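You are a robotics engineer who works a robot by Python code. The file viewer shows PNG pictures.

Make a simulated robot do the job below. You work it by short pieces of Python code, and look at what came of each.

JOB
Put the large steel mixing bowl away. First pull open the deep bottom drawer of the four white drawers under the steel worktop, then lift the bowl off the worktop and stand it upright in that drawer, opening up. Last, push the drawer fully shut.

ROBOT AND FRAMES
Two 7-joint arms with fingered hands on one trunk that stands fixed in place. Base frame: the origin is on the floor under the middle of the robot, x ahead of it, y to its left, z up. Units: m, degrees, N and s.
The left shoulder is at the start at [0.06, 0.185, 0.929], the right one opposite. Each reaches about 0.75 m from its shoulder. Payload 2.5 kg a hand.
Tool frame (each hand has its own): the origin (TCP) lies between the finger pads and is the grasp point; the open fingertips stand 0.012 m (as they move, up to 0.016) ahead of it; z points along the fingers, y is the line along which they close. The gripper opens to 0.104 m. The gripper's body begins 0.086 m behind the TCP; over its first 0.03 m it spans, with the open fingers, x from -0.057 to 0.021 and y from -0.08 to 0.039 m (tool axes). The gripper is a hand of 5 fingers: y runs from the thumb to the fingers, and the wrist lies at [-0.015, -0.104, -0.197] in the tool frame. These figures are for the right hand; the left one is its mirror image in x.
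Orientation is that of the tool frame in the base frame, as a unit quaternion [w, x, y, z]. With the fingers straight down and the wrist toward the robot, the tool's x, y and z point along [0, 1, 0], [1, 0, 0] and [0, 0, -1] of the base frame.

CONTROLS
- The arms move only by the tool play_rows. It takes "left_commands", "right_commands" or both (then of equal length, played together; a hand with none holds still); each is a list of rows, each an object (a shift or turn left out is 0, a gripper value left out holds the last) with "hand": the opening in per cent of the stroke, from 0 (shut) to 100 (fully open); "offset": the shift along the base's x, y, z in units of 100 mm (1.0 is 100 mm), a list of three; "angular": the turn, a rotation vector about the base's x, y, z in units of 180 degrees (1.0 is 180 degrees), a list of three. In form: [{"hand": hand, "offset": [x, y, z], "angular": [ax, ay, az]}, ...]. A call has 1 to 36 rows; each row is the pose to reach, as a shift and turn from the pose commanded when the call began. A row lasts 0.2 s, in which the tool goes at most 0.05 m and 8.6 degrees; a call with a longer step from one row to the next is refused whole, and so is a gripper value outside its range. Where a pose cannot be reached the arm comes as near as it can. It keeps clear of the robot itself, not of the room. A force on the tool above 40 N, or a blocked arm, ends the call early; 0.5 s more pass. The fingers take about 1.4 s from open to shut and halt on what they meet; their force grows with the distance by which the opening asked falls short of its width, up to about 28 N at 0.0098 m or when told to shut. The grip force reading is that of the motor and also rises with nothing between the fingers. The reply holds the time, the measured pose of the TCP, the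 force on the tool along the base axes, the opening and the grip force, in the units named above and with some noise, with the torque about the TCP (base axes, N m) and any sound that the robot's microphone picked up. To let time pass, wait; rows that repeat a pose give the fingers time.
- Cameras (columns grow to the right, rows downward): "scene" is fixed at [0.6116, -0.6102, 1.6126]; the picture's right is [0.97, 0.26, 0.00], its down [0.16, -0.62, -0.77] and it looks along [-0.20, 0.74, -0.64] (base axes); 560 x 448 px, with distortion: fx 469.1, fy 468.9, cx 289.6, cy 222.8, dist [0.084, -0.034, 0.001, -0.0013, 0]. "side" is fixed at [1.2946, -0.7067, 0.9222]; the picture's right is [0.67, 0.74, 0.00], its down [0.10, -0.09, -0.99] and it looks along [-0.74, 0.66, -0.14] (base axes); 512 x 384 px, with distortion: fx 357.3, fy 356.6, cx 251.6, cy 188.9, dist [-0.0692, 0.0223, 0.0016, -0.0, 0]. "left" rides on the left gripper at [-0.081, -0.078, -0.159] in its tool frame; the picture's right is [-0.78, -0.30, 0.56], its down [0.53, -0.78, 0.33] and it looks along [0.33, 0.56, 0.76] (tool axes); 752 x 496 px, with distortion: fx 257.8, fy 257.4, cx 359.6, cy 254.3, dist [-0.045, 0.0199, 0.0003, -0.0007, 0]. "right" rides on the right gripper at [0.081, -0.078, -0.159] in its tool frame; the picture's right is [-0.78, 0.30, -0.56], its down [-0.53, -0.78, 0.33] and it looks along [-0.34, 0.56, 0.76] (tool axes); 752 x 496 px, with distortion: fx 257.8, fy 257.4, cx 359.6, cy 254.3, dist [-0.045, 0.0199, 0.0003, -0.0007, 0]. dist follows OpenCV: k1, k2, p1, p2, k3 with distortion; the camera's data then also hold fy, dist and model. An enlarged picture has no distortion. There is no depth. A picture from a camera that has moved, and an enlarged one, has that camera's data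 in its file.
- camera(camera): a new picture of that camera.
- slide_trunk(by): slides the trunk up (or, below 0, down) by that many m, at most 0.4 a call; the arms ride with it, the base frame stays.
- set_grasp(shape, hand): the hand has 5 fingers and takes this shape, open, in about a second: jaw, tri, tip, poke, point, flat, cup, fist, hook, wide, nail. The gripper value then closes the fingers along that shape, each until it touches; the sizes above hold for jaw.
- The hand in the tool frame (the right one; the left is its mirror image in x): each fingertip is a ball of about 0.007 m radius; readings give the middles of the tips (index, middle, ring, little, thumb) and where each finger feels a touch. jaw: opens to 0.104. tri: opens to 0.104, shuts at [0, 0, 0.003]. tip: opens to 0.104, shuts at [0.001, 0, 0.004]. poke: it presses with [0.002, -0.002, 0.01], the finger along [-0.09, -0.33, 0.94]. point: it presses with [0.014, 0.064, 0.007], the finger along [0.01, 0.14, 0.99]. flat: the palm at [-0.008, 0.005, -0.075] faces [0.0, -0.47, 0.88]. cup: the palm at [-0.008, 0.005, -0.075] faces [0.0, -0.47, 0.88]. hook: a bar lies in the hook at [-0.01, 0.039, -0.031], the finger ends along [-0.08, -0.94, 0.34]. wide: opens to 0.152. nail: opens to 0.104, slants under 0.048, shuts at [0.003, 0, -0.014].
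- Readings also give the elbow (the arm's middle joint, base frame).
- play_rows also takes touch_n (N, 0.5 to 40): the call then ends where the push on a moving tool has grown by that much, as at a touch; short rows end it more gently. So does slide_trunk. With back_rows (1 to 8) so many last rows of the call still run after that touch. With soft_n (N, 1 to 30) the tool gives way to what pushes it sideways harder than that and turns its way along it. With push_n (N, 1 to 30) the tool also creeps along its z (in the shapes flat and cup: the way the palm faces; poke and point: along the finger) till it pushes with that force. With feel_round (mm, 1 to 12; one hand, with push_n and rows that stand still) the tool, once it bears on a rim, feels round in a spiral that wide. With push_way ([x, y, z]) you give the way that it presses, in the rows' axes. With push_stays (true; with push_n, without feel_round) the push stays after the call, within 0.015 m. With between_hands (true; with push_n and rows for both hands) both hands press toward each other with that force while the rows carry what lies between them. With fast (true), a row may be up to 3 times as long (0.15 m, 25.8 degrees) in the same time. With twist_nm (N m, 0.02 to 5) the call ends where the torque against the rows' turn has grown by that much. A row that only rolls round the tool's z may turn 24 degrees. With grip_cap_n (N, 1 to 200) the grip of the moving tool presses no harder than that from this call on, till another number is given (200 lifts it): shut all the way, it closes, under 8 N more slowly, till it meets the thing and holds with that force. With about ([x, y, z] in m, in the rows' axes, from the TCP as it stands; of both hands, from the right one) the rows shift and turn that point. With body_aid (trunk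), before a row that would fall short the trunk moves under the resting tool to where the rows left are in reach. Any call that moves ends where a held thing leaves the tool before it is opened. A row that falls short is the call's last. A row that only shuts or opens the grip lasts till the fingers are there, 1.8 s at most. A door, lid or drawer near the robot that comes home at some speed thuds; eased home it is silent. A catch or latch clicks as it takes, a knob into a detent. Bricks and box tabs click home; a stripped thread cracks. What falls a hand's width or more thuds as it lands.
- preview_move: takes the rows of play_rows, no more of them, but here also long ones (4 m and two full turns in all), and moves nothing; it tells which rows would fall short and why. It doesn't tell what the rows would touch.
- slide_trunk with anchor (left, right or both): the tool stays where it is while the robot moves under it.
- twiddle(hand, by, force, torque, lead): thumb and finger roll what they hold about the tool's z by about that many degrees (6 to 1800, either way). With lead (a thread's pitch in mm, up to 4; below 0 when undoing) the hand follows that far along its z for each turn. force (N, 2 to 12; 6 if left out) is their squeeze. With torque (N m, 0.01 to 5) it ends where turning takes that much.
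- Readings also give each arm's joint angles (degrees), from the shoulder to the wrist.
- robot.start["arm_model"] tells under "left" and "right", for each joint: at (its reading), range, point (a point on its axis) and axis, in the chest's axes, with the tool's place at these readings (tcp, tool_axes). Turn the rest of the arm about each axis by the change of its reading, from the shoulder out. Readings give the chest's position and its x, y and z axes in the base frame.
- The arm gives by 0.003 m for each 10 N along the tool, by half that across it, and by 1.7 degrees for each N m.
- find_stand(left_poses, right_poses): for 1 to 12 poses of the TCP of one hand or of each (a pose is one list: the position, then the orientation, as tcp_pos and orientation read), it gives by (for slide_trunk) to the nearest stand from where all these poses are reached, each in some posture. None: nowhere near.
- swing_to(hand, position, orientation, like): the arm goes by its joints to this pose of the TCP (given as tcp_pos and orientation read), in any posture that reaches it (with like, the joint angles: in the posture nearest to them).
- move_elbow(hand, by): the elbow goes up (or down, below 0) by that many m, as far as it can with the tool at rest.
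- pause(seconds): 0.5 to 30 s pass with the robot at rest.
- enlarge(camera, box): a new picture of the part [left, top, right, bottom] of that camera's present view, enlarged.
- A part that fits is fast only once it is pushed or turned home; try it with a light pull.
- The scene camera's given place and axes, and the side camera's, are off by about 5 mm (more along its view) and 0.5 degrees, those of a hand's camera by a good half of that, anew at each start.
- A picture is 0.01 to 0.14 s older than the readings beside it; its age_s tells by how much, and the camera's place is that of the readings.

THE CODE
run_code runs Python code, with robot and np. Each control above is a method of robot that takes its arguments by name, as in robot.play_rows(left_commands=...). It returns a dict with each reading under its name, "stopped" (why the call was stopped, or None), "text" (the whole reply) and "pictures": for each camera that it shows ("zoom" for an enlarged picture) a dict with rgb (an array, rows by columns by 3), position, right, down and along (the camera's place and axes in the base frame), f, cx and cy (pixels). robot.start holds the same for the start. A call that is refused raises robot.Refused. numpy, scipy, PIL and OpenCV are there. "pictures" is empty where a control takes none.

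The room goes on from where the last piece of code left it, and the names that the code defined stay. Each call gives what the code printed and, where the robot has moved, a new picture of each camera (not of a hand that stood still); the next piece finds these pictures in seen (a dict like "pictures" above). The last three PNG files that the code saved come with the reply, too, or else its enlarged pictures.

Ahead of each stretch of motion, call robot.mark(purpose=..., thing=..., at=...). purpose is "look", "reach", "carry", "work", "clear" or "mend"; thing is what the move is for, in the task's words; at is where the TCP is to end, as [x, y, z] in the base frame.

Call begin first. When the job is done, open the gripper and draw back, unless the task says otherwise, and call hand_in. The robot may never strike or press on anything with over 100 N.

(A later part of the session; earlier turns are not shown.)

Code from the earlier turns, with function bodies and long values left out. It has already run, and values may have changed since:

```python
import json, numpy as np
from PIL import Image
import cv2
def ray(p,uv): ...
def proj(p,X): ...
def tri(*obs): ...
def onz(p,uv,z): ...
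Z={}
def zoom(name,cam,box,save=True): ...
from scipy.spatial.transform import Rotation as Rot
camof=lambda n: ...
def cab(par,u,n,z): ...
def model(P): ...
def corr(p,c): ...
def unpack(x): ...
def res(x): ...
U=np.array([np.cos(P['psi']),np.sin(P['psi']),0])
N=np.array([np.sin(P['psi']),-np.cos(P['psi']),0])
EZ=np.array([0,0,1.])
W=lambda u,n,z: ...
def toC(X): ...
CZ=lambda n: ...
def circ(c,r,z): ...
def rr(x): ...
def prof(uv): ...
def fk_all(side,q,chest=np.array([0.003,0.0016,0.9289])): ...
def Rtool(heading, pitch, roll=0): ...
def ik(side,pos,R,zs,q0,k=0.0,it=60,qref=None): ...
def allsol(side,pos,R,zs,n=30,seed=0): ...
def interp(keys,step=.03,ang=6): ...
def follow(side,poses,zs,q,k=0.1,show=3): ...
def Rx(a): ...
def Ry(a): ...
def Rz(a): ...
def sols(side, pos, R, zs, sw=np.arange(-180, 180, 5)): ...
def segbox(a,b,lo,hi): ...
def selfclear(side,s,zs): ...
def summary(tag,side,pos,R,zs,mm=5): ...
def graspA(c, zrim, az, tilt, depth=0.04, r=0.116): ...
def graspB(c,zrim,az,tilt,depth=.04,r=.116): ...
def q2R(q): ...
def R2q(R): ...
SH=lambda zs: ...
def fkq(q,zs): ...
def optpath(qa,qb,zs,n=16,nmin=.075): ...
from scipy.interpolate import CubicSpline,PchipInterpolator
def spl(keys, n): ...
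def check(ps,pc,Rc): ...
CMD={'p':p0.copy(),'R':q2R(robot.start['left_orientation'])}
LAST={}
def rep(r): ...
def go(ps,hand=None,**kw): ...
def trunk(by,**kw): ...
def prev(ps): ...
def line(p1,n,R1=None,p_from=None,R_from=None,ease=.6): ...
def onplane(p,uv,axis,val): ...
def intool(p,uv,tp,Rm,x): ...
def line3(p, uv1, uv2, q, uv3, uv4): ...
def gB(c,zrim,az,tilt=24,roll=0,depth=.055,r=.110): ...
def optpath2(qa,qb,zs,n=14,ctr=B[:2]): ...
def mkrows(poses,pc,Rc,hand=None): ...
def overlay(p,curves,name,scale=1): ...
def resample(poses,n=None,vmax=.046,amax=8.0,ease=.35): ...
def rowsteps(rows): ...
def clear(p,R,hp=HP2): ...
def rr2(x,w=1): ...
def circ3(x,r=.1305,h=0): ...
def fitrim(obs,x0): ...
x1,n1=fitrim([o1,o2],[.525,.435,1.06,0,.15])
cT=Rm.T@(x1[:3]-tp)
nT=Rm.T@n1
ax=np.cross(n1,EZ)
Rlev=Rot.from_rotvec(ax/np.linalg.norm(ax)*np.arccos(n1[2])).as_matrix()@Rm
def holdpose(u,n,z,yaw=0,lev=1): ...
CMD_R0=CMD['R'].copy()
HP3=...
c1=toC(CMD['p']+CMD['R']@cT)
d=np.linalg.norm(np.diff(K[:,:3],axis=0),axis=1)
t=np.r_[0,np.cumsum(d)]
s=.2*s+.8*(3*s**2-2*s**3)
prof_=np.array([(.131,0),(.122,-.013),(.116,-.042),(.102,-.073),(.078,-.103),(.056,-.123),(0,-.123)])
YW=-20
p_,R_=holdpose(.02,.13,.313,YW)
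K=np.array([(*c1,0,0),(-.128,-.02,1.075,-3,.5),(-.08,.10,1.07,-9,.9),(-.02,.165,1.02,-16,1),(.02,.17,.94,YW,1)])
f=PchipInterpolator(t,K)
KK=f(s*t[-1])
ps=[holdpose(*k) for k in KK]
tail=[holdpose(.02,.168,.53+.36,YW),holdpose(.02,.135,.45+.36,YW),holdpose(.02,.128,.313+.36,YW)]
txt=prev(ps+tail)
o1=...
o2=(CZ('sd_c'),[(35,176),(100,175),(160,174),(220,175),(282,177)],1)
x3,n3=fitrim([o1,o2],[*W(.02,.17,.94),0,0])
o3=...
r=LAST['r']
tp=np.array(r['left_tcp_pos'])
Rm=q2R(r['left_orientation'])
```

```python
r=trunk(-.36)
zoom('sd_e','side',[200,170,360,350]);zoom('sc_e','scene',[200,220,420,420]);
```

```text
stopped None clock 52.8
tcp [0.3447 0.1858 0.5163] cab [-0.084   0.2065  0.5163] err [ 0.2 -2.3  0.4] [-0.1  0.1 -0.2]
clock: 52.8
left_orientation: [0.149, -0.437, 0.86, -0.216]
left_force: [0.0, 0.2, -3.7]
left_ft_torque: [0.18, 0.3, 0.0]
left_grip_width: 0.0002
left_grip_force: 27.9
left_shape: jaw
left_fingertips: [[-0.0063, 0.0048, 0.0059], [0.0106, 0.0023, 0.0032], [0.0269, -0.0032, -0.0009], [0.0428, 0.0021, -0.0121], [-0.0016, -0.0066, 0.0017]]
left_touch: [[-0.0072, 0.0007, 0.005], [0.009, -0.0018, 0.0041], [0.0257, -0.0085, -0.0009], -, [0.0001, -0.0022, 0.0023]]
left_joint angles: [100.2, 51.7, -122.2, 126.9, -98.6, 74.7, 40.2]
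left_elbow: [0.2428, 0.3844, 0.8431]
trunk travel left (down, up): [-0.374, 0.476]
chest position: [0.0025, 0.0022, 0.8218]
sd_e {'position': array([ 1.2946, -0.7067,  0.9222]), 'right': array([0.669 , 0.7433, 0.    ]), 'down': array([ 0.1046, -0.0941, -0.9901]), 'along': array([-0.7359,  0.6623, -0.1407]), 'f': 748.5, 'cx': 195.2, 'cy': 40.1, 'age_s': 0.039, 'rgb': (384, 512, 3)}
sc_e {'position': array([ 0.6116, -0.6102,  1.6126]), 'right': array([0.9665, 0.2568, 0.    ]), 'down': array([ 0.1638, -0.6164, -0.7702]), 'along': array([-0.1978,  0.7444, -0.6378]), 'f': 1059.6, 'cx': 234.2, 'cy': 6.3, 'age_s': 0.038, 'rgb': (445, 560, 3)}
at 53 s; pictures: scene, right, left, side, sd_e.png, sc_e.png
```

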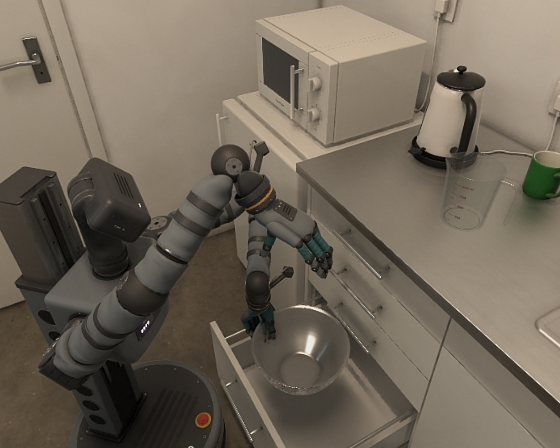

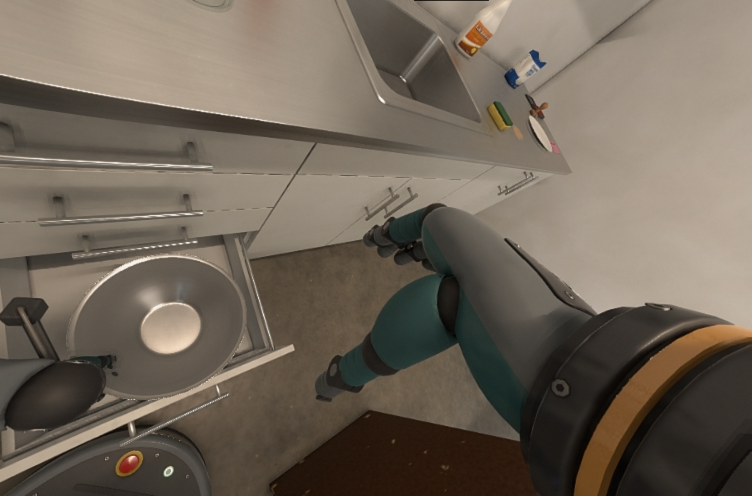

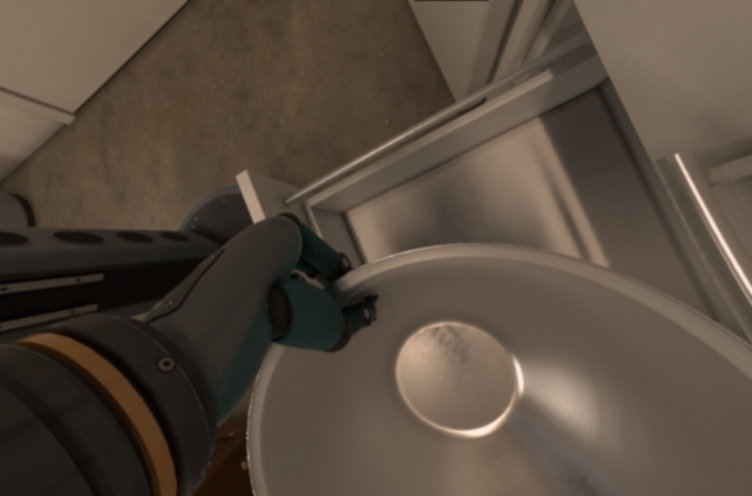

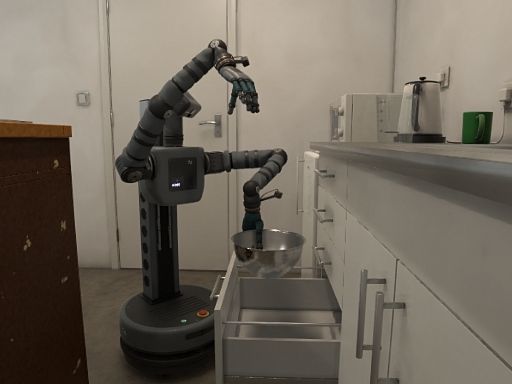

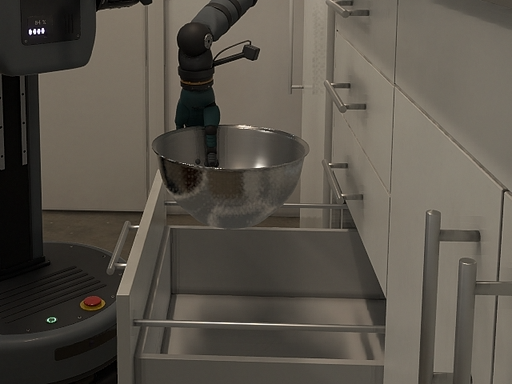

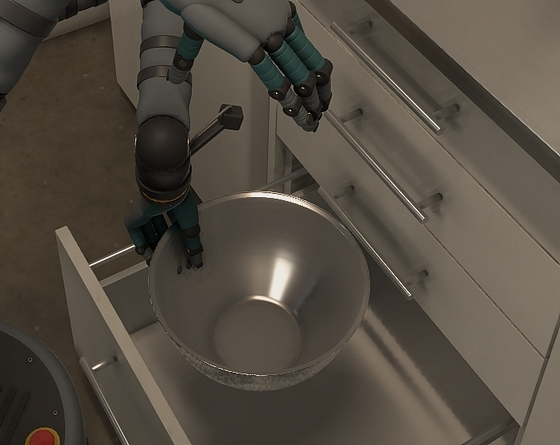

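```python
Rc=CMD['R'].copy();pnow=CMD['p'].copy();cb=np.array([.02,.169,.578])
def at(u,n,z):return pnow+(u-cb[0])*U+(n-cb[1])*N+(z-cb[2])*EZ,Rc
K=np.array([cb,(.02,.165,.515),(.02,.15,.48),(.02,.136,.44),(.02,.124,.37),(.02,.122,.327)])
t=np.r_[0,np.cumsum(np.linalg.norm(np.diff(K,axis=0),axis=1))];f=PchipInterpolator(t,K)
s=np.linspace(0,1,14)[1:];s=.2*s+.8*(3*s**2-2*s**3)
ps=[at(*k) for k in f(s*t[-1])]
txt=prev(ps+[at(.02,.122,.30)]);print(txt,check(ps,CMD['p'],CMD['R']))
if txt.startswith('every'):
    r=go(ps)
    if r['stopped'] is None and abs(r['left_force'][2]+3.4)<1.5:
        r=go([at(.02,.122,z) for z in np.arange(.324,.302,-.003)],touch_n=2.5)
    zoom('sd_f','side',[210,220,350,370]);zoom('sc_f','scene',[220,270,400,430]);
```

```text
every row is in reach [0.028 0.   ]
stopped None clock 56.5
tcp [0.3784 0.2194 0.2639] cab [-0.084   0.1589  0.2639] err [ 0.7 -2.  -1. ] [-0.1  0.1 -0.2]
clock: 56.5
left_orientation: [0.149, -0.437, 0.86, -0.216]
left_force: [0.5, -0.1, -3.3]
left_ft_torque: [0.14, 0.31, -0.02]
left_grip_width: 0.0002
left_grip_force: 27.8
left_shape: jaw
left_fingertips: [[-0.0063, 0.0048, 0.0059], [0.0106, 0.0023, 0.0032], [0.0276, -0.0021, -0.0007], [0.0428, 0.0021, -0.0121], [0.0, -0.0067, 0.0026]]
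left_touch: [[-0.0058, 0.0007, 0.005], [0.0093, -0.002, 0.0045], [0.0258, -0.0064, -0.0013], -, [0.0005, -0.0023, 0.0019]]
left_joint angles: [60.5, 33.2, -124.1, 74.5, -111.3, 45.1, 25.6]
left_elbow: [0.2581, 0.3201, 0.6935]
left joints allow a turn about the tool's z of: [60.0, -250.0]
trunk travel left (down, up): [-0.374, 0.476]
chest position: [0.0028, 0.0015, 0.8204]
stopped stopped in row 8 (left hand): the force on the tool changed by as much as was asked; the commanded pose now lies on the row's line, as far along as the tool got clock 58.5
tcp [0.3783 0.2199 0.2485] cab [-0.0844  0.1586  0.2485] err [0. 0. 0.] [0. 0. 0.]
clock: 58.5
left_orientation: [0.15, -0.437, 0.86, -0.217]
left_force: [-0.2, 0.5, -2.9]
left_ft_torque: [0.16, 0.33, 0.0]
left_grip_width: 0.0002
left_grip_force: 27.5
left_shape: jaw
left_fingertips: [[-0.007, 0.0034, 0.0042], [0.0106, 0.0023, 0.0032], [0.0276, -0.0021, -0.0007], [0.0428, 0.0021, -0.0121], [0.0, -0.0067, 0.0026]]
left_touch: [[-0.0059, -0.0001, 0.0053], [0.0106, -0.0023, 0.0051], [0.0249, -0.0071, -0.0013], -, [0.0016, -0.0033, 0.0017]]
left_joint angles: [57.6, 31.0, -123.5, 69.2, -110.2, 43.2, 23.2]
left_elbow: [0.2574, 0.3121, 0.6819]
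left joints allow a turn about the tool's z of: [60.0, -250.0]
trunk travel left (down, up): [-0.375, 0.475]
chest position: [0.0028, 0.0015, 0.8204]
stopped in row 8 (left hand): the force on the tool changed by as much as was asked; the commanded pose now lies on the row's line, as far along as the tool got
sd_f {'position': array([ 1.2946, -0.7067,  0.9222]), 'right': array([0.669 , 0.7433, 0.    ]), 'down': array([ 0.1046, -0.0941, -0.9901]), 'along': array([-0.7359,  0.6623, -0.1407]), 'f': 892.8, 'cx': 183.3, 'cy': -78.0, 'age_s': 0.034, 'rgb': (384, 512, 3)}
sc_f {'position': array([ 0.6116, -0.6102,  1.6126]), 'right': array([0.9665, 0.2568, 0.    ]), 'down': array([ 0.1638, -0.6164, -0.7702]), 'along': array([-0.1978,  0.7444, -0.6378]), 'f': 1330.5, 'cx': 222.4, 'cy': -133.3, 'age_s': 0.033, 'rgb': (445, 560, 3)}
at 59 s; pictures: scene, left, side, sd_f.png, sc_f.png
```

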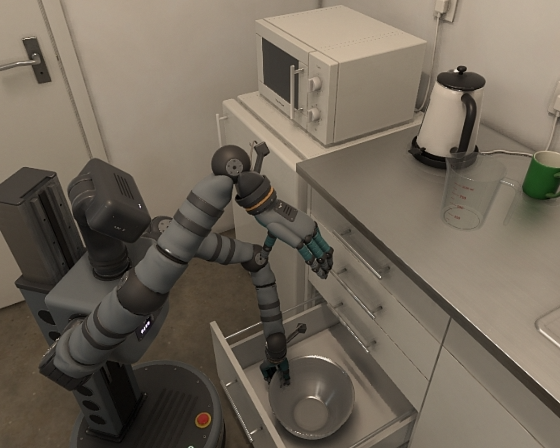

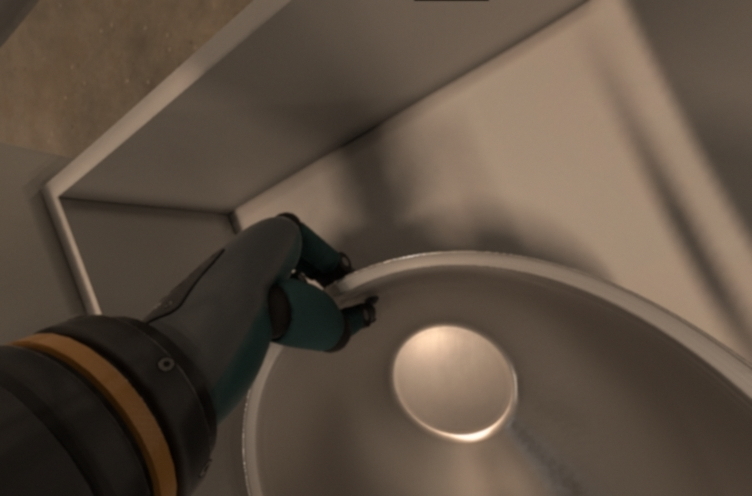

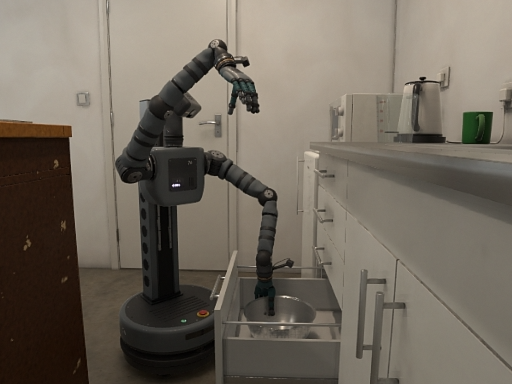

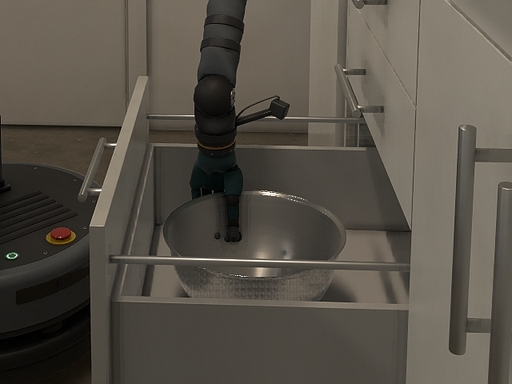

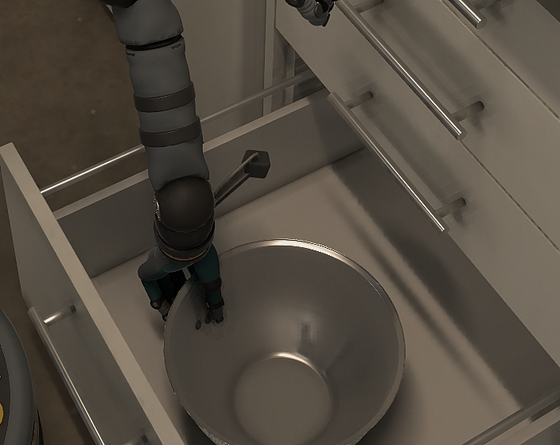

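```python
Rc=CMD['R'].copy();pdn=CMD['p']-.003*EZ
print('z',Rc[:,2].round(2),'y',Rc[:,1].round(2),toC(pdn))
def RB(az,tilt):return Rtool(az+180,90-tilt)@Rz(np.pi)
out1=pdn-.085*Rc[:,2];print(toC(out1))
def closing(u,z,dzs,az=225):
    k=[(out1,Rc),(W(-.12,.19,.42),RB(160,30)),(W(u*.7-.04,.27,.50),RB(190,30)),(W(u,.35,.50),RB(215,36)),(W(u,.365,.455),RB(az,46)),(W(u,.355,z),RB(az,55))]+[(W(u,n,z),RB(az,55)) for n in(.25,.15,.05,-.03)]
    return [(pdn,Rc),k[0]]+[(p-dzs*EZ,R) for p,R in k[1:]]
for u,z,dzs in[(-.17,.40,0),(-.17,.40,.1),(-.02,.422,0),(-.02,.422,.05)]:
    print(u,z,dzs,prev(closing(u,z,dzs)))
    for n in(.355,-.03):
        L=[s for s in sols('left',W(u,n,z),RB(225,55),.82+dzs,sw=np.arange(0,180,20)) if s['bw']==1 and s['br']==0]
        print('    ',[(s['s'],s['q'].round(0).tolist(),round(selfclear('left',s,.82+dzs),2)) for s in L if s['s'] in(80,120)])
```

```text
z [ 0.45 -0.24 -0.86] y [-0.69  0.52 -0.5 ] [-0.0844  0.1586  0.2455]
[-0.1258  0.171   0.3187]
-0.17 0.4 0 left hand would fall short: row 5, 6, 7 (row 5: joint 4 at its end (1 is at the shoulder); short by 0.073 m and 23.0 degrees; another posture of the arm reaches the last pose; with body_aid the robot looks for a place from which the rows are in reach)
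     []
     [(np.int64(80), [45.0, 59.0, -73.0, 82.0, -130.0, 59.0, 78.0], np.float64(0.1)), (np.int64(120), [88.0, 51.0, -141.0, 82.0, -112.0, 36.0, 96.0], np.float64(0.09))]
-0.17 0.4 0.1 every row is in reach
     []
     [(np.int64(80), [38.0, 44.0, -74.0, 56.0, -132.0, 45.0, 73.0], np.float64(0.08)), (np.int64(120), [62.0, 41.0, -126.0, 56.0, -110.0, 28.0, 89.0], np.float64(0.08))]
-0.02 0.422 0 every row is in reach
     [(np.int64(80), [39.0, 9.0, -90.0, 106.0, -153.0, 109.0, 136.0], np.float64(0.04)), (np.int64(120), [69.0, 2.0, -118.0, 106.0, -126.0, 88.0, 161.0], np.float64(0.03))]
     [(np.int64(80), [60.0, 32.0, -79.0, 57.0, -127.0, 67.0, 77.0], np.float64(0.07)), (np.int64(120), [81.0, 28.0, -126.0, 57.0, -96.0, 49.0, 85.0], np.float64(0.07))]
-0.02 0.422 0.05 every row is in reach
     [(np.int64(80), [35.0, 9.0, -92.0, 97.0, -158.0, 100.0, 135.0], np.float64(0.04)), (np.int64(120), [63.0, 0.0, -122.0, 97.0, -131.0, 82.0, 159.0], np.float64(0.03))]
     [(np.int64(80), [56.0, 25.0, -80.0, 43.0, -127.0, 58.0, 73.0], np.float64(0.06)), (np.int64(120), [71.0, 22.0, -123.0, 43.0, -94.0, 45.0, 80.0], np.float64(0.06))]
at 59 s; pictures: scene, side
```

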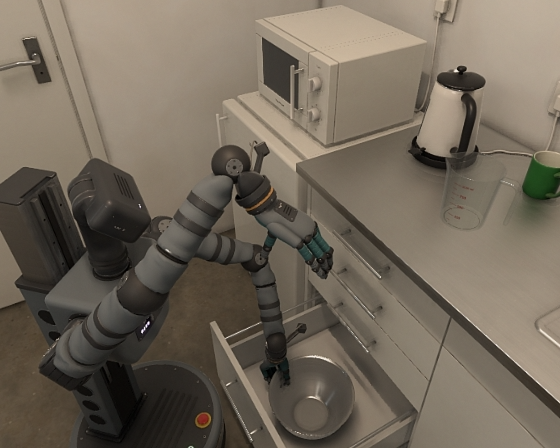

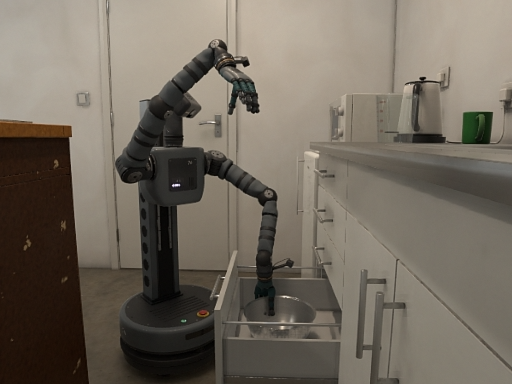

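```python
r=go([(CMD['p']-.0015*EZ,Rc),(pdn,Rc),(pdn,Rc)])
robot.mark(purpose='clear',thing='large steel mixing bowl',at=[float(v) for v in W(-.11,.17,.34)])
r=go([(pdn,Rc)],hand=40)
zoom('sd_r','side',[210,250,350,370]);zoom('sc_r','scene',[240,320,400,448]);
```

```text
stopped None clock 59.3
tcp [0.3786 0.2208 0.2456] cab [-0.0848  0.1578  0.2456] err [0.3 0.9 0.1] [-0.1  0.1  0.1]
clock: 59.3
left_orientation: [0.149, -0.438, 0.86, -0.217]
left_force: [-1.8, 0.9, 0.9]
left_ft_torque: [0.04, 0.16, -0.02]
left_grip_width: 0.0002
left_grip_force: 28.2
left_shape: jaw
left_fingertips: [[-0.007, 0.0034, 0.0042], [0.0106, 0.0023, 0.0032], [0.0276, -0.0021, -0.0007], [0.0428, 0.0021, -0.0121], [0.0009, -0.0067, 0.0013]]
left_touch: [[-0.0063, -0.0001, 0.0046], [0.01, -0.0023, 0.0052], [0.0267, -0.0077, -0.0007], -, [0.001, -0.0033, 0.0026]]
left_joint angles: [57.3, 30.8, -123.4, 68.6, -110.1, 42.9, 23.0]
left_elbow: [0.2568, 0.3094, 0.6784]
left joints allow a turn about the tool's z of: [60.0, -260.0]
trunk travel left (down, up): [-0.375, 0.475]
chest position: [0.0025, 0.0014, 0.8205]
stopped None clock 61.3
tcp [0.3783 0.2208 0.2454] cab [-0.085   0.158   0.2454] err [ 0.   0.9 -0.1] [-0.1  0.  -0. ]
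clock: 61.3
left_orientation: [0.149, -0.437, 0.86, -0.218]
left_force: [-0.2, -0.5, 0.0]
left_mean force: [-0.18, 0.3, 0.34]
left_ft_torque: [-0.01, 0.02, -0.02]
left_grip_width: 0.0423
left_grip_force: 0.1
left_shape: jaw
left_fingertips: [[-0.0059, 0.028, 0.0041], [0.0108, 0.0275, 0.004], [0.0282, 0.0276, 0.0002], [0.0431, 0.0299, -0.0118], [-0.0005, -0.0291, 0.0034]]
left_joint angles: [57.3, 30.9, -123.3, 68.6, -109.9, 42.9, 22.7]
left_elbow: [0.2571, 0.3106, 0.6769]
left joints allow a turn about the tool's z of: [60.0, -260.0]
trunk travel left (down, up): [-0.375, 0.475]
chest position: [0.0025, 0.0014, 0.8205]
sd_r {'position': array([ 1.2946, -0.7067,  0.9222]), 'right': array([0.669 , 0.7433, 0.    ]), 'down': array([ 0.1046, -0.0941, -0.9901]), 'along': array([-0.7359,  0.6623, -0.1407]), 'f': 1110.7, 'cx': 165.7, 'cy': -190.7, 'age_s': 0.041, 'rgb': (384, 512, 3)}
sc_r {'position': array([ 0.6116, -0.6102,  1.6126]), 'right': array([0.9665, 0.2568, 0.    ]), 'down': array([ 0.1638, -0.6164, -0.7702]), 'along': array([-0.1978,  0.7444, -0.6378]), 'f': 1653.1, 'cx': 173.7, 'cy': -337.1, 'age_s': 0.04, 'rgb': (445, 560, 3)}
at 61 s; pictures: scene, left, side, sd_r.png, sc_r.png
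```

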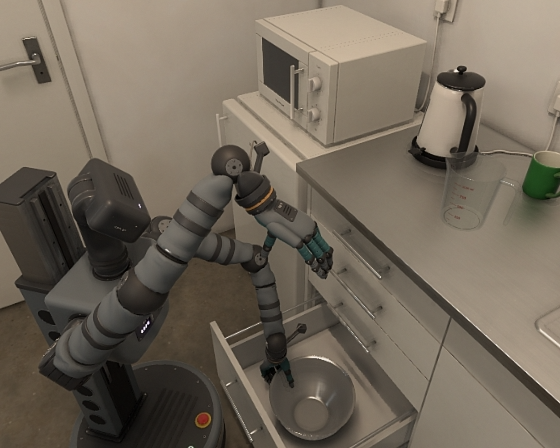

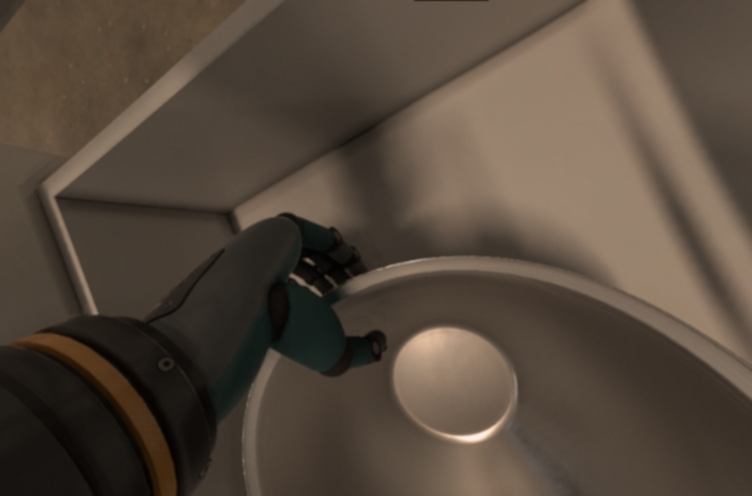

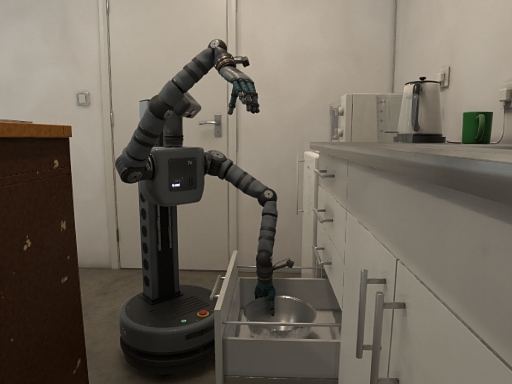

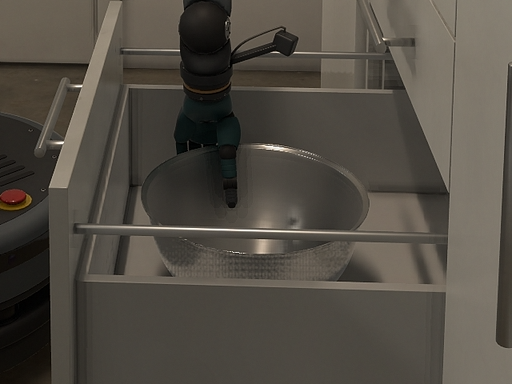

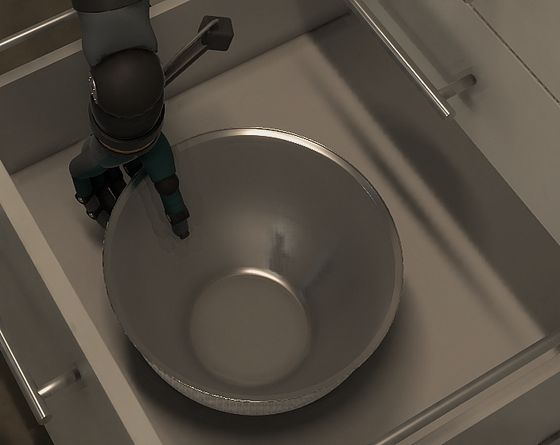

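```python
o1=(CZ('sc_r'),[(200,135),(250,128),(310,139),(360,172),(392,215),(403,265),(392,320),(355,368),(300,395),(245,401),(185,386),(135,345),(108,295),(103,250),(113,210)],1)
o2=(CZ('sd_r'),[(140,193),(155,168),(190,151),(260,144),(310,152),(350,173),(369,203),(358,225),(300,250),(250,254),(200,247),(155,222)],1)
x5,n5=fitrim([o1,o2],[*W(.02,.122,.31),0,0])
bowl2=np.vstack([circ3(x5,r_,h)[::20] for r_,h in[(.131,0),(.122,-.005),(.121,-.015),(.119,-.03),(.115,-.045),(.11,-.06),(.1,-.075)]])
# hand as balls (x,y,z,r) at about 40 % opening
HB=np.array([(-.006,.028,.004,.007),(.011,.028,.004,.007),(.028,.028,0,.007),(.043,.03,-.012,.007),(0,-.029,.003,.007),(-.003,-.037,-.017,.01),(-.008,-.039,-.052,.012),(-.012,-.03,-.075,.018),
(-.01,.036,-.009,.008),(.011,.038,-.009,.008),(.03,.037,-.013,.008),(.047,.037,-.024,.008),(-.014,.042,-.034,.009),(.011,.045,-.034,.009),(.03,.044,-.036,.009),(.049,.042,-.045,.009),(-.016,.033,-.078,.011),(.048,.028,-.078,.011),(.015,.03,-.08,.015),
(.015,-.07,-.15,.042),(.015,-.104,-.197,.04),(-.081,-.078,-.159,.028)])
def boxd(c,lo,hi):return np.linalg.norm(np.maximum(0,np.maximum(np.array(lo)-c,c-np.array(hi))),axis=1)
def clr(p,R,d=.36):
    X=p+HB[:,:3]@R.T;c=toC(X);rr_=HB[:,3]
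    o={'bowl':(np.linalg.norm(X[:,None]-(bowl2-(.36-d)*N)[None],axis=2).min(1)-rr_).min(),
    'front':(boxd(c,(-.275,d-.056,.16),(.275,d-.037,.444))-rr_).min(),
    'side':(boxd(c,(-.25,-.1,.16),(-.228,d-.05,.387))-rr_).min(),
    'bar':(boxd(c,(-.1,d,.39),(.1,d,.39))-rr_-.006).min(),
    'bar3':(boxd(c,(-.1,0,.515),(.1,0,.515))-rr_-.006).min(),
    'cab':(boxd(c,(-.3,-.5,.448),(.3,-.037,.9))-rr_).min()}
    return {k:round(float(v),3) for k,v in o.items()}
ch=Rc@np.array([0,-.012,-.064]);ch/=np.linalg.norm(ch)
Rp=RB(225,55);UP=-.015
push0=W(UP,.352,.384)
pre_p=push0-.042*Rp[:,2];print('pre',toC(pre_p))
keysW=[(pdn,Rc),(pdn+.04*ch,Rc),(pdn+.085*ch,Rc),(W(-.105,.185,.39),RB(153,31)),(W(-.085,.22,.465),RB(172,31)),(W(-.055,.28,.503),RB(194,33)),(W(-.03,.35,.495),RB(213,40)),(W(-.018,.385,.452),RB(223,49)),(pre_p,Rp)]
ps=resample(keysW,vmax=.03,amax=6.5);print(len(ps),check(ps,CMD['p'],CMD['R']),rowsteps(mkrows(ps,CMD['p'],CMD['R'])))
for p_,R_ in [(pdn,Rc)]+ps+line(push0,4,Rp,pre_p,Rp):print(toC(p_).round(3),clr(p_,R_))
print('end',clr(push0-.366*N,Rp,0))
print(prev(ps+[(push0,Rp)]+[(push0-d*N,Rp) for d in(.1,.2,.3,.38)]))
```

```text
centre [0.4758 0.166  0.3123] [0.0227 0.1278 0.3123] normal [-0.009  0.008  1.   ] tilt 0.7 res 0.93 2.31
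pre [-0.015   0.3864  0.4081]
22 [0.028 6.383] (np.float64(0.0279), np.float64(6.49))
[-0.084  0.159  0.246] {'bowl': -0.001, 'front': 0.073, 'side': 0.064, 'bar': 0.126, 'bar3': 0.094, 'cab': 0.104}
[-0.086  0.16   0.254] {'bowl': 0.007, 'front': 0.071, 'side': 0.062, 'bar': 0.126, 'bar3': 0.09, 'cab': 0.104}
[-0.093  0.162  0.272] {'bowl': 0.015, 'front': 0.069, 'side': 0.055, 'bar': 0.127, 'bar3': 0.082, 'cab': 0.106}
[-0.103  0.165  0.297] {'bowl': 0.01, 'front': 0.066, 'side': 0.045, 'bar': 0.133, 'bar3': 0.076, 'cab': 0.109}
[-0.111  0.168  0.323] {'bowl': 0.022, 'front': 0.063, 'side': 0.037, 'bar': 0.129, 'bar3': 0.076, 'cab': 0.112}
[-0.112  0.174  0.348] {'bowl': 0.032, 'front': 0.057, 'side': 0.037, 'bar': 0.123, 'bar3': 0.08, 'cab': 0.114}
[-0.108  0.18   0.374] {'bowl': 0.049, 'front': 0.049, 'side': 0.051, 'bar': 0.113, 'bar3': 0.089, 'cab': 0.118}
[-0.103  0.188  0.4  ] {'bowl': 0.071, 'front': 0.039, 'side': 0.064, 'bar': 0.101, 'bar3': 0.105, 'cab': 0.126}
[-0.097  0.198  0.426] {'bowl': 0.094, 'front': 0.027, 'side': 0.081, 'bar': 0.094, 'bar3': 0.129, 'cab': 0.139}
[-0.091  0.209  0.448] {'bowl': 0.116, 'front': 0.022, 'side': 0.1, 'bar': 0.092, 'bar3': 0.155, 'cab': 0.156}
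[-0.084  0.222  0.468] {'bowl': 0.136, 'front': 0.023, 'side': 0.119, 'bar': 0.094, 'bar3': 0.182, 'cab': 0.176}
[-0.076  0.236  0.482] {'bowl': 0.15, 'front': 0.028, 'side': 0.136, 'bar': 0.097, 'bar3': 0.202, 'cab': 0.198}
[-0.068  0.251  0.493] {'bowl': 0.162, 'front': 0.031, 'side': 0.151, 'bar': 0.098, 'bar3': 0.216, 'cab': 0.221}
[-0.06   0.268  0.5  ] {'bowl': 0.171, 'front': 0.032, 'side': 0.164, 'bar': 0.096, 'bar3': 0.233, 'cab': 0.247}
[-0.052  0.287  0.504] {'bowl': 0.179, 'front': 0.035, 'side': 0.175, 'bar': 0.093, 'bar3': 0.251, 'cab': 0.276}
[-0.044  0.307  0.506] {'bowl': 0.186, 'front': 0.036, 'side': 0.186, 'bar': 0.088, 'bar3': 0.271, 'cab': 0.308}
[-0.037  0.328  0.504] {'bowl': 0.191, 'front': 0.039, 'side': 0.197, 'bar': 0.082, 'bar3': 0.291, 'cab': 0.334}
[-0.031  0.348  0.496] {'bowl': 0.193, 'front': 0.045, 'side': 0.206, 'bar': 0.072, 'bar3': 0.311, 'cab': 0.354}
[-0.025  0.366  0.482] {'bowl': 0.189, 'front': 0.052, 'side': 0.214, 'bar': 0.061, 'bar3': 0.331, 'cab': 0.373}
[-0.02   0.381  0.462] {'bowl': 0.182, 'front': 0.045, 'side': 0.218, 'bar': 0.048, 'bar3': 0.348, 'cab': 0.389}
[-0.016  0.389  0.437] {'bowl': 0.17, 'front': 0.04, 'side': 0.22, 'bar': 0.036, 'bar3': 0.359, 'cab': 0.398}
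[-0.015  0.388  0.418] {'bowl': 0.159, 'front': 0.039, 'side': 0.219, 'bar': 0.029, 'bar3': 0.364, 'cab': 0.399}
[-0.015  0.386  0.408] {'bowl': 0.151, 'front': 0.037, 'side': 0.218, 'bar': 0.027, 'bar3': 0.364, 'cab': 0.398}
[-0.015  0.38   0.403] {'bowl': 0.143, 'front': 0.031, 'side': 0.215, 'bar': 0.022, 'bar3': 0.359, 'cab': 0.391}
[-0.015  0.369  0.396] {'bowl': 0.131, 'front': 0.02, 'side': 0.212, 'bar': 0.016, 'bar3': 0.35, 'cab': 0.381}
[-0.015  0.359  0.389] {'bowl': 0.118, 'front': 0.01, 'side': 0.208, 'bar': 0.015, 'bar3': 0.342, 'cab': 0.371}
[-0.015  0.352  0.384] {'bowl': 0.11, 'front': 0.003, 'side': 0.206, 'bar': 0.017, 'bar3': 0.337, 'cab': 0.365}
end {'bowl': 0.105, 'front': -0.003, 'side': 0.205, 'bar': 0.014, 'bar3': 0.022, 'cab': 0.019}
every row is in reach
at 61 s; pictures: scene, side
```

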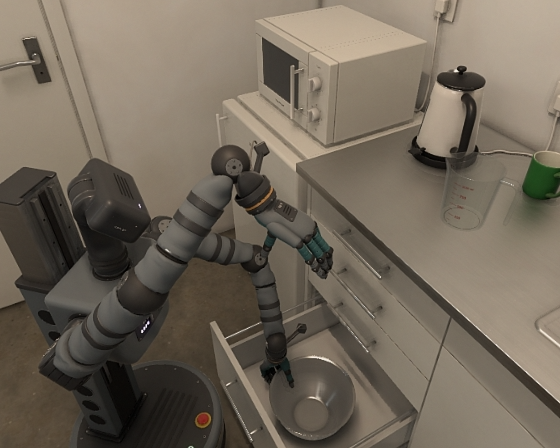

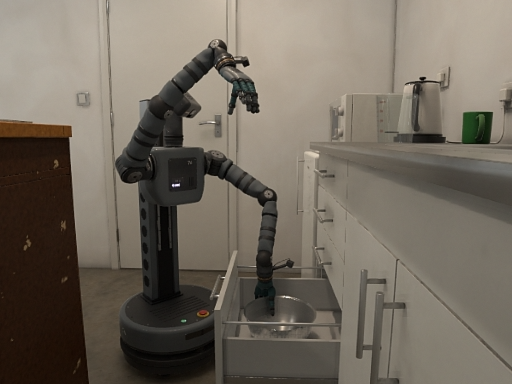

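```python
r=go(line(pdn+.098*ch,5,Rc,ease=.6))
if r['stopped'] is None and np.linalg.norm(r['left_force'])<2.5:
    robot.mark(purpose='reach',thing='front of the bottom drawer',at=[float(v) for v in push0])
    ps=resample([(CMD['p'],CMD['R'])]+keysW[3:],vmax=.036,amax=7.2)
    txt=prev(ps+[(push0,Rp)]+[(push0-d*N,Rp) for d in(.1,.2,.3,.38)]);print(txt,len(ps),check(ps,CMD['p'],CMD['R']),min(clr(*q)['front'] for q in ps))
    if txt.startswith('every'):r=go(ps)
zoom('sd_p2','side',[190,220,350,360]);zoom('sc_p2','scene',[180,290,400,448]);
```

```text
stopped None clock 62.7
tcp [0.3491 0.2349 0.3374] cab [-0.1156  0.1687  0.3374] err [ 1.5  1.1 -0.1] [-0.1  0.  -0. ]
clock: 62.7
left_orientation: [0.149, -0.437, 0.86, -0.218]
left_force: [-0.5, -0.2, 0.3]
left_ft_torque: [0.0, 0.01, 0.03]
left_grip_width: 0.0418
left_grip_force: 0.0
left_shape: jaw
left_fingertips: [[-0.0059, 0.028, 0.0041], [0.0108, 0.0275, 0.004], [0.0282, 0.0276, 0.0002], [0.0431, 0.0299, -0.0118], [-0.0005, -0.0291, 0.0034]]
left_joint angles: [68.4, 48.5, -121.9, 99.5, -119.1, 55.2, 32.0]
left_elbow: [0.2308, 0.3774, 0.741]
left joints allow a turn about the tool's z of: [60.0, -220.0]
trunk travel left (down, up): [-0.375, 0.475]
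chest position: [0.0023, 0.0016, 0.8208]
every row is in reach 17 [0.031 6.752] 0.022
stopped None clock 66.5
tcp [0.2676 0.011  0.4082] cab [-0.0149  0.3846  0.4082] err [1.4 1.2 0.1] [-0.3  0.1 -0.1]
clock: 66.5
left_orientation: [-0.424, 0.82, -0.34, 0.177]
left_force: [0.2, 0.1, -0.4]
left_ft_torque: [0.01, 0.02, 0.03]
left_grip_width: 0.0418
left_grip_force: 0.1
left_shape: jaw
left_fingertips: [[-0.0059, 0.028, 0.0041], [0.0108, 0.0275, 0.004], [0.0282, 0.0276, 0.0002], [0.0431, 0.0299, -0.0118], [-0.0005, -0.0291, 0.0034]]
left_joint angles: [58.8, -1.0, -113.2, 101.8, -132.8, 94.2, 158.7]
left_elbow: [0.2842, 0.1623, 0.6743]
left joints allow a turn about the tool's z of: [40.0, -20.0]
trunk travel left (down, up): [-0.375, 0.475]
chest position: [0.0017, 0.0005, 0.8196]
sd_p2 {'position': array([ 1.2946, -0.7067,  0.9222]), 'right': array([0.669 , 0.7433, 0.    ]), 'down': array([ 0.1046, -0.0941, -0.9901]), 'along': array([-0.7359,  0.6623, -0.1407]), 'f': 958.2, 'cx': 205.3, 'cy': -83.7, 'age_s': 0.05, 'rgb': (384, 512, 3)}
sc_p2 {'position': array([ 0.6116, -0.6102,  1.6126]), 'right': array([0.9665, 0.2568, 0.    ]), 'down': array([ 0.1638, -0.6164, -0.7702]), 'along': array([-0.1978,  0.7444, -0.6378]), 'f': 1201.7, 'cx': 278.5, 'cy': -131.8, 'age_s': 0.05, 'rgb': (445, 560, 3)}
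at 66 s; pictures: scene, left, side, sd_p2.png, sc_p2.png
```

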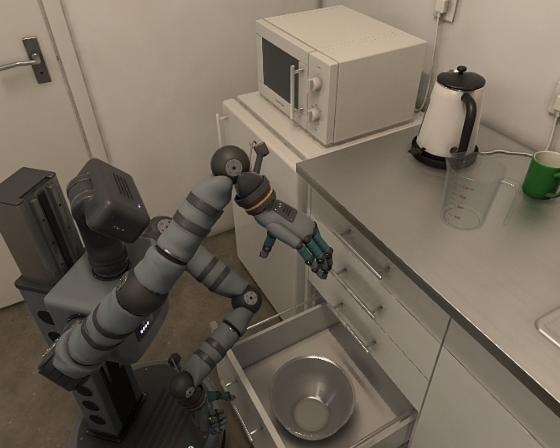

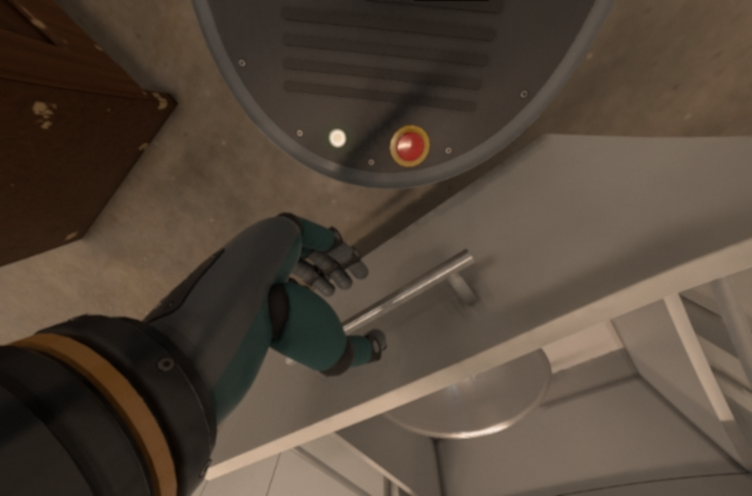

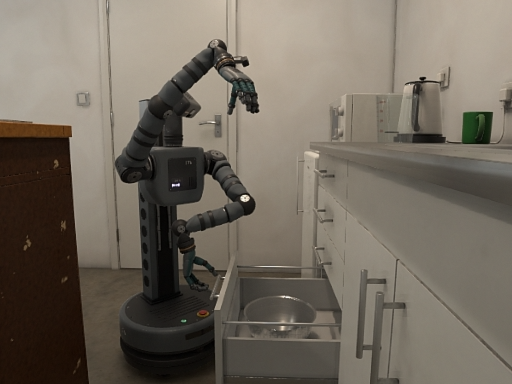

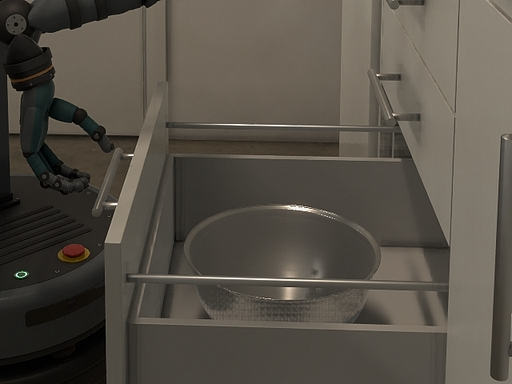

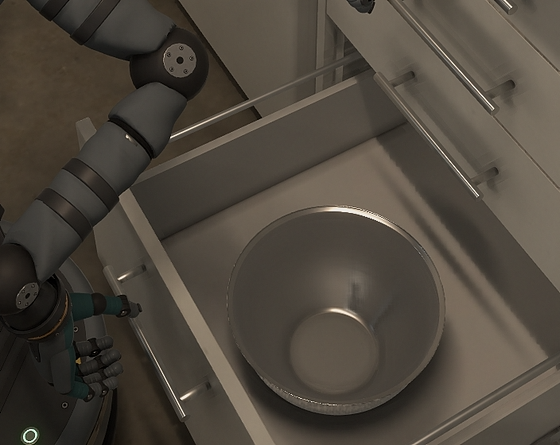

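```python
robot.mark(purpose='work',thing='push the bottom drawer shut',at=[float(v) for v in push0-.364*N])
ps=[(W(UP,n,z),Rp) for n,z in[(.380,.4035),(.369,.396),(.358,.388),(.351,.3845),(.344,.384),(.334,.384)]]
ps+=[(W(UP,n,.384),Rp) for n in(.319,.300,.277,.252,.227,.202,.177,.152,.127,.103,.081,.062,.046,.034,.026,.021)]
txt=prev(ps+[(W(UP,-.025,.384),Rp)]);print(txt)
if txt.startswith('every'):
    r=go(ps)
    if r['stopped'] is None:
        r=go([(W(UP,n,.384),Rp) for n in np.arange(.017,-.024,-.004)],touch_n=8)
zoom('sd_z','side',[270,200,370,330]);zoom('sc_z','scene',[280,270,480,448]);
```

```text
every row is in reach
stopped None clock 71.4
tcp [0.5245 0.2693 0.3819] cab [-0.016   0.0203  0.3819] err [-0.2  1.2 -2.1] [-0.2  0.2 -0.2]
clock: 71.4
left_orientation: [-0.424, 0.82, -0.341, 0.177]
left_force: [-2.9, -2.2, -1.7]
left_ft_torque: [0.01, 0.0, 0.05]
left_grip_width: 0.0431
left_grip_force: 0.1
left_shape: jaw
left_fingertips: [[-0.0059, 0.028, 0.0041], [0.0108, 0.0275, 0.004], [0.0282, 0.0276, 0.0002], [0.0431, 0.0299, -0.0118], [-0.0004, -0.0308, 0.0027]]
left_touch: [-, -, -, -, [-0.0044, -0.0343, 0.0128]]
left_joint angles: [67.8, 30.2, -106.3, 64.2, -118.3, 57.0, 95.4]
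left_elbow: [0.2834, 0.3045, 0.7234]
left joints allow a turn about the tool's z of: [50.0, -50.0]
trunk travel left (down, up): [-0.375, 0.475]
chest position: [0.0027, 0.0, 0.8198]
stopped stopped in row 10 (left hand): the force on the tool changed by as much as was asked; the commanded pose now lies on the row's line, as far along as the tool got clock 73.9
tcp [0.5479 0.2884 0.382 ] cab [-0.013  -0.0097  0.382 ] err [0. 0. 0.] [0. 0. 0.]
clock: 73.9
left_orientation: [-0.424, 0.82, -0.34, 0.177]
left_force: [-2.6, -2.9, -0.6]
left_ft_torque: [0.03, -0.04, 0.01]
left_grip_width: 0.0411
left_grip_force: 0.0
left_shape: jaw
left_fingertips: [[-0.0059, 0.028, 0.0041], [0.0108, 0.0275, 0.004], [0.0282, 0.0276, 0.0002], [0.0431, 0.0299, -0.0118], [0.0003, -0.0267, 0.0032]]
left_touch: [-, -, -, -, [-0.0039, -0.0309, 0.0122]]
left_joint angles: [67.3, 28.1, -104.5, 54.2, -113.9, 54.8, 86.3]
left_elbow: [0.2872, 0.2933, 0.7201]
left joints allow a turn about the tool's z of: [30.0, -60.0]
trunk travel left (down, up): [-0.375, 0.475]
chest position: [0.0026, -0.0001, 0.8197]
heard: click
stopped in row 10 (left hand): the force on the tool changed by as much as was asked; the commanded pose now lies on the row's line, as far along as the tool got
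sd_z {'position': array([ 1.2946, -0.7067,  0.9222]), 'right': array([0.669 , 0.7433, 0.    ]), 'down': array([ 0.1046, -0.0941, -0.9901]), 'along': array([-0.7359,  0.6623, -0.1407]), 'f': 1035.8, 'cx': 54.8, 'cy': -32.3, 'age_s': 0.039, 'rgb': (384, 512, 3)}
sc_z {'position': array([ 0.6116, -0.6102,  1.6126]), 'right': array([0.9665, 0.2568, 0.    ]), 'down': array([ 0.1638, -0.6164, -0.7702]), 'along': array([-0.1978,  0.7444, -0.6378]), 'f': 1196.8, 'cx': 52.2, 'cy': -118.9, 'age_s': 0.039, 'rgb': (445, 560, 3)}
at 74 s; pictures: scene, left, side, sd_z.png, sc_z.png
```

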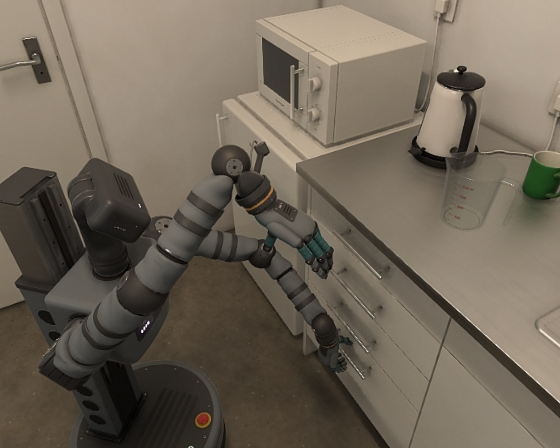

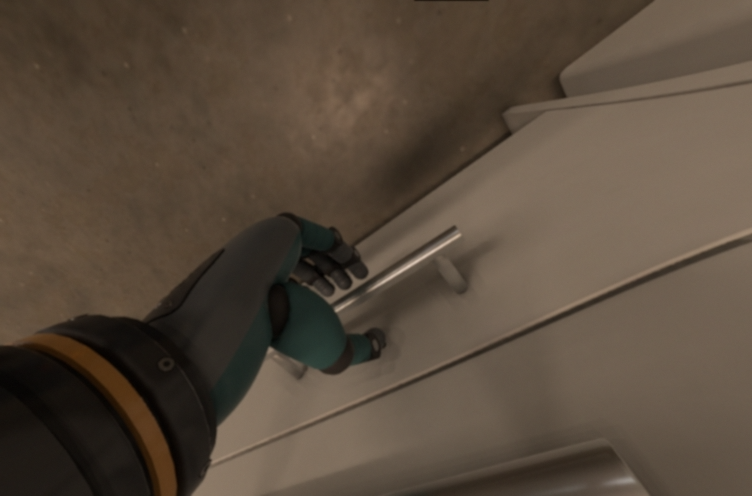

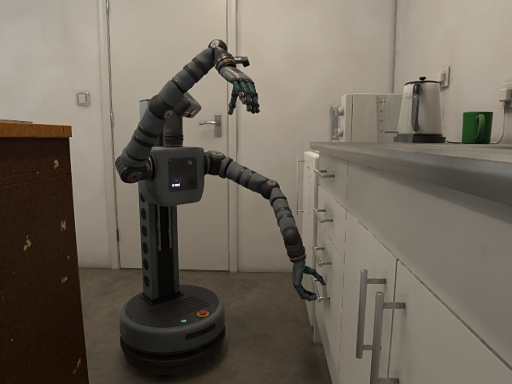

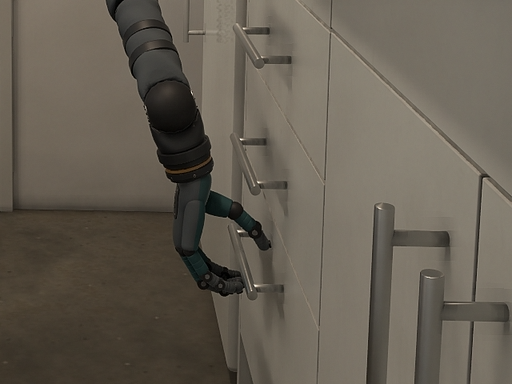

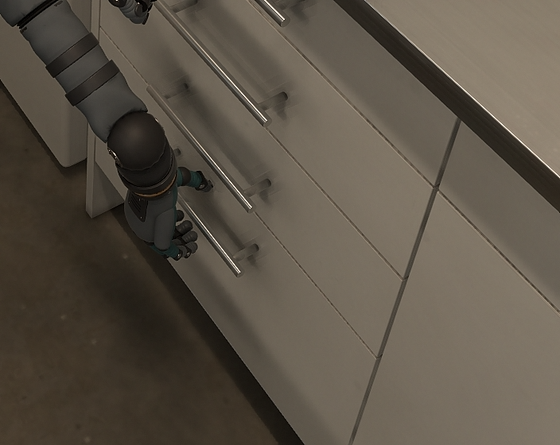

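```python
pe=CMD['p']-.14*Rp[:,2]+.02*N
ps=line(pe,9,Rp,ease=.8);print(prev(ps))
robot.mark(purpose='clear',thing='bottom drawer',at=[float(v) for v in pe])
r=go(ps,hand=[40,40,40,45,58,72,86,100,100])
a=zoom('sc_low2','scene',[280,270,480,448],save=False)['rgb'];b=Z['sc_low']['rgb']
Image.fromarray(np.hstack([b,a])).save('cmp_low.png')
a2=zoom('sd_h9','side',[270,130,400,340],save=False)['rgb'];b2=Z['sd_h']['rgb']
Image.fromarray(np.hstack([b2,a2])).save('cmp_side.png')
a3=zoom('sc_top2','scene',[290,40,560,256],save=False)['rgb'];b3=Z['sc_top']['rgb']
Image.fromarray(np.hstack([b3,a3])).save('cmp_top.png')
g=lambda im:cv2.cvtColor(im,cv2.COLOR_RGB2GRAY).astype(np.float32)
for nm,A,Bb,(x0,y0,x1_,y1_) in[('scene',a,b,(215,235,275,290)),('side',a2,b2,(214,292,252,318))]:
    m=cv2.matchTemplate(g(A)[y0-8:y1_+8,x0-8:x1_+8],g(Bb)[y0:y1_,x0:x1_],cv2.TM_CCOEFF_NORMED);print(nm,'handle shift px',np.array(np.unravel_index(m.argmax(),m.shape))-8,m.max().round(3))
```

```text
every row is in reach
stopped None clock 76.1
tcp [0.4529 0.1951 0.463 ] cab [-0.0141  0.1234  0.463 ] err [0.2 1.9 0.7] [-0.3 -0.   0.1]
clock: 76.1
left_orientation: [-0.425, 0.821, -0.338, 0.177]
left_force: [-0.5, 0.4, -0.5]
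left_ft_torque: [-0.01, -0.01, 0.03]
left_grip_width: 0.0946
left_grip_force: 0.0
left_shape: jaw
left_fingertips: [[-0.0058, 0.0556, 0.0029], [0.0121, 0.058, 0.0039], [0.0279, 0.0597, 0.0002], [0.0432, 0.056, -0.018], [-0.0003, -0.0584, 0.0021]]
left_joint angles: [75.6, 35.3, -104.7, 99.0, -123.1, 77.3, 118.3]
left_elbow: [0.2826, 0.3225, 0.7569]
left joints allow a turn about the tool's z of: [140.0, -50.0]
trunk travel left (down, up): [-0.375, 0.475]
chest position: [0.0025, -0.0001, 0.8198]
sc_low2 {'position': array([ 0.6116, -0.6102,  1.6126]), 'right': array([0.9665, 0.2568, 0.    ]), 'down': array([ 0.1638, -0.6164, -0.7702]), 'along': array([-0.1978,  0.7444, -0.6378]), 'f': 1196.8, 'cx': 52.2, 'cy': -118.9, 'age_s': 0.018, 'rgb': (445, 560, 3)}
sd_h9 {'position': array([ 1.2946, -0.7067,  0.9222]), 'right': array([0.669 , 0.7433, 0.    ]), 'down': array([ 0.1046, -0.0941, -0.9901]), 'along': array([-0.7359,  0.6623, -0.1407]), 'f': 639.9, 'cx': 103.7, 'cy': 107.3, 'age_s': 0.049, 'rgb': (384, 512, 3)}
sc_top2 {'position': array([ 0.6116, -0.6102,  1.6126]), 'right': array([0.9665, 0.2568, 0.    ]), 'down': array([ 0.1638, -0.6164, -0.7702]), 'along': array([-0.1978,  0.7444, -0.6378]), 'f': 975.6, 'cx': 4.2, 'cy': 376.2, 'age_s': 0.05, 'rgb': (445, 560, 3)}
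scene handle shift px [0 0] 0.998
side handle shift px [0 0] 0.976
at 77 s; pictures: scene, left, side, cmp_low.png, cmp_side.png, cmp_top.png
```

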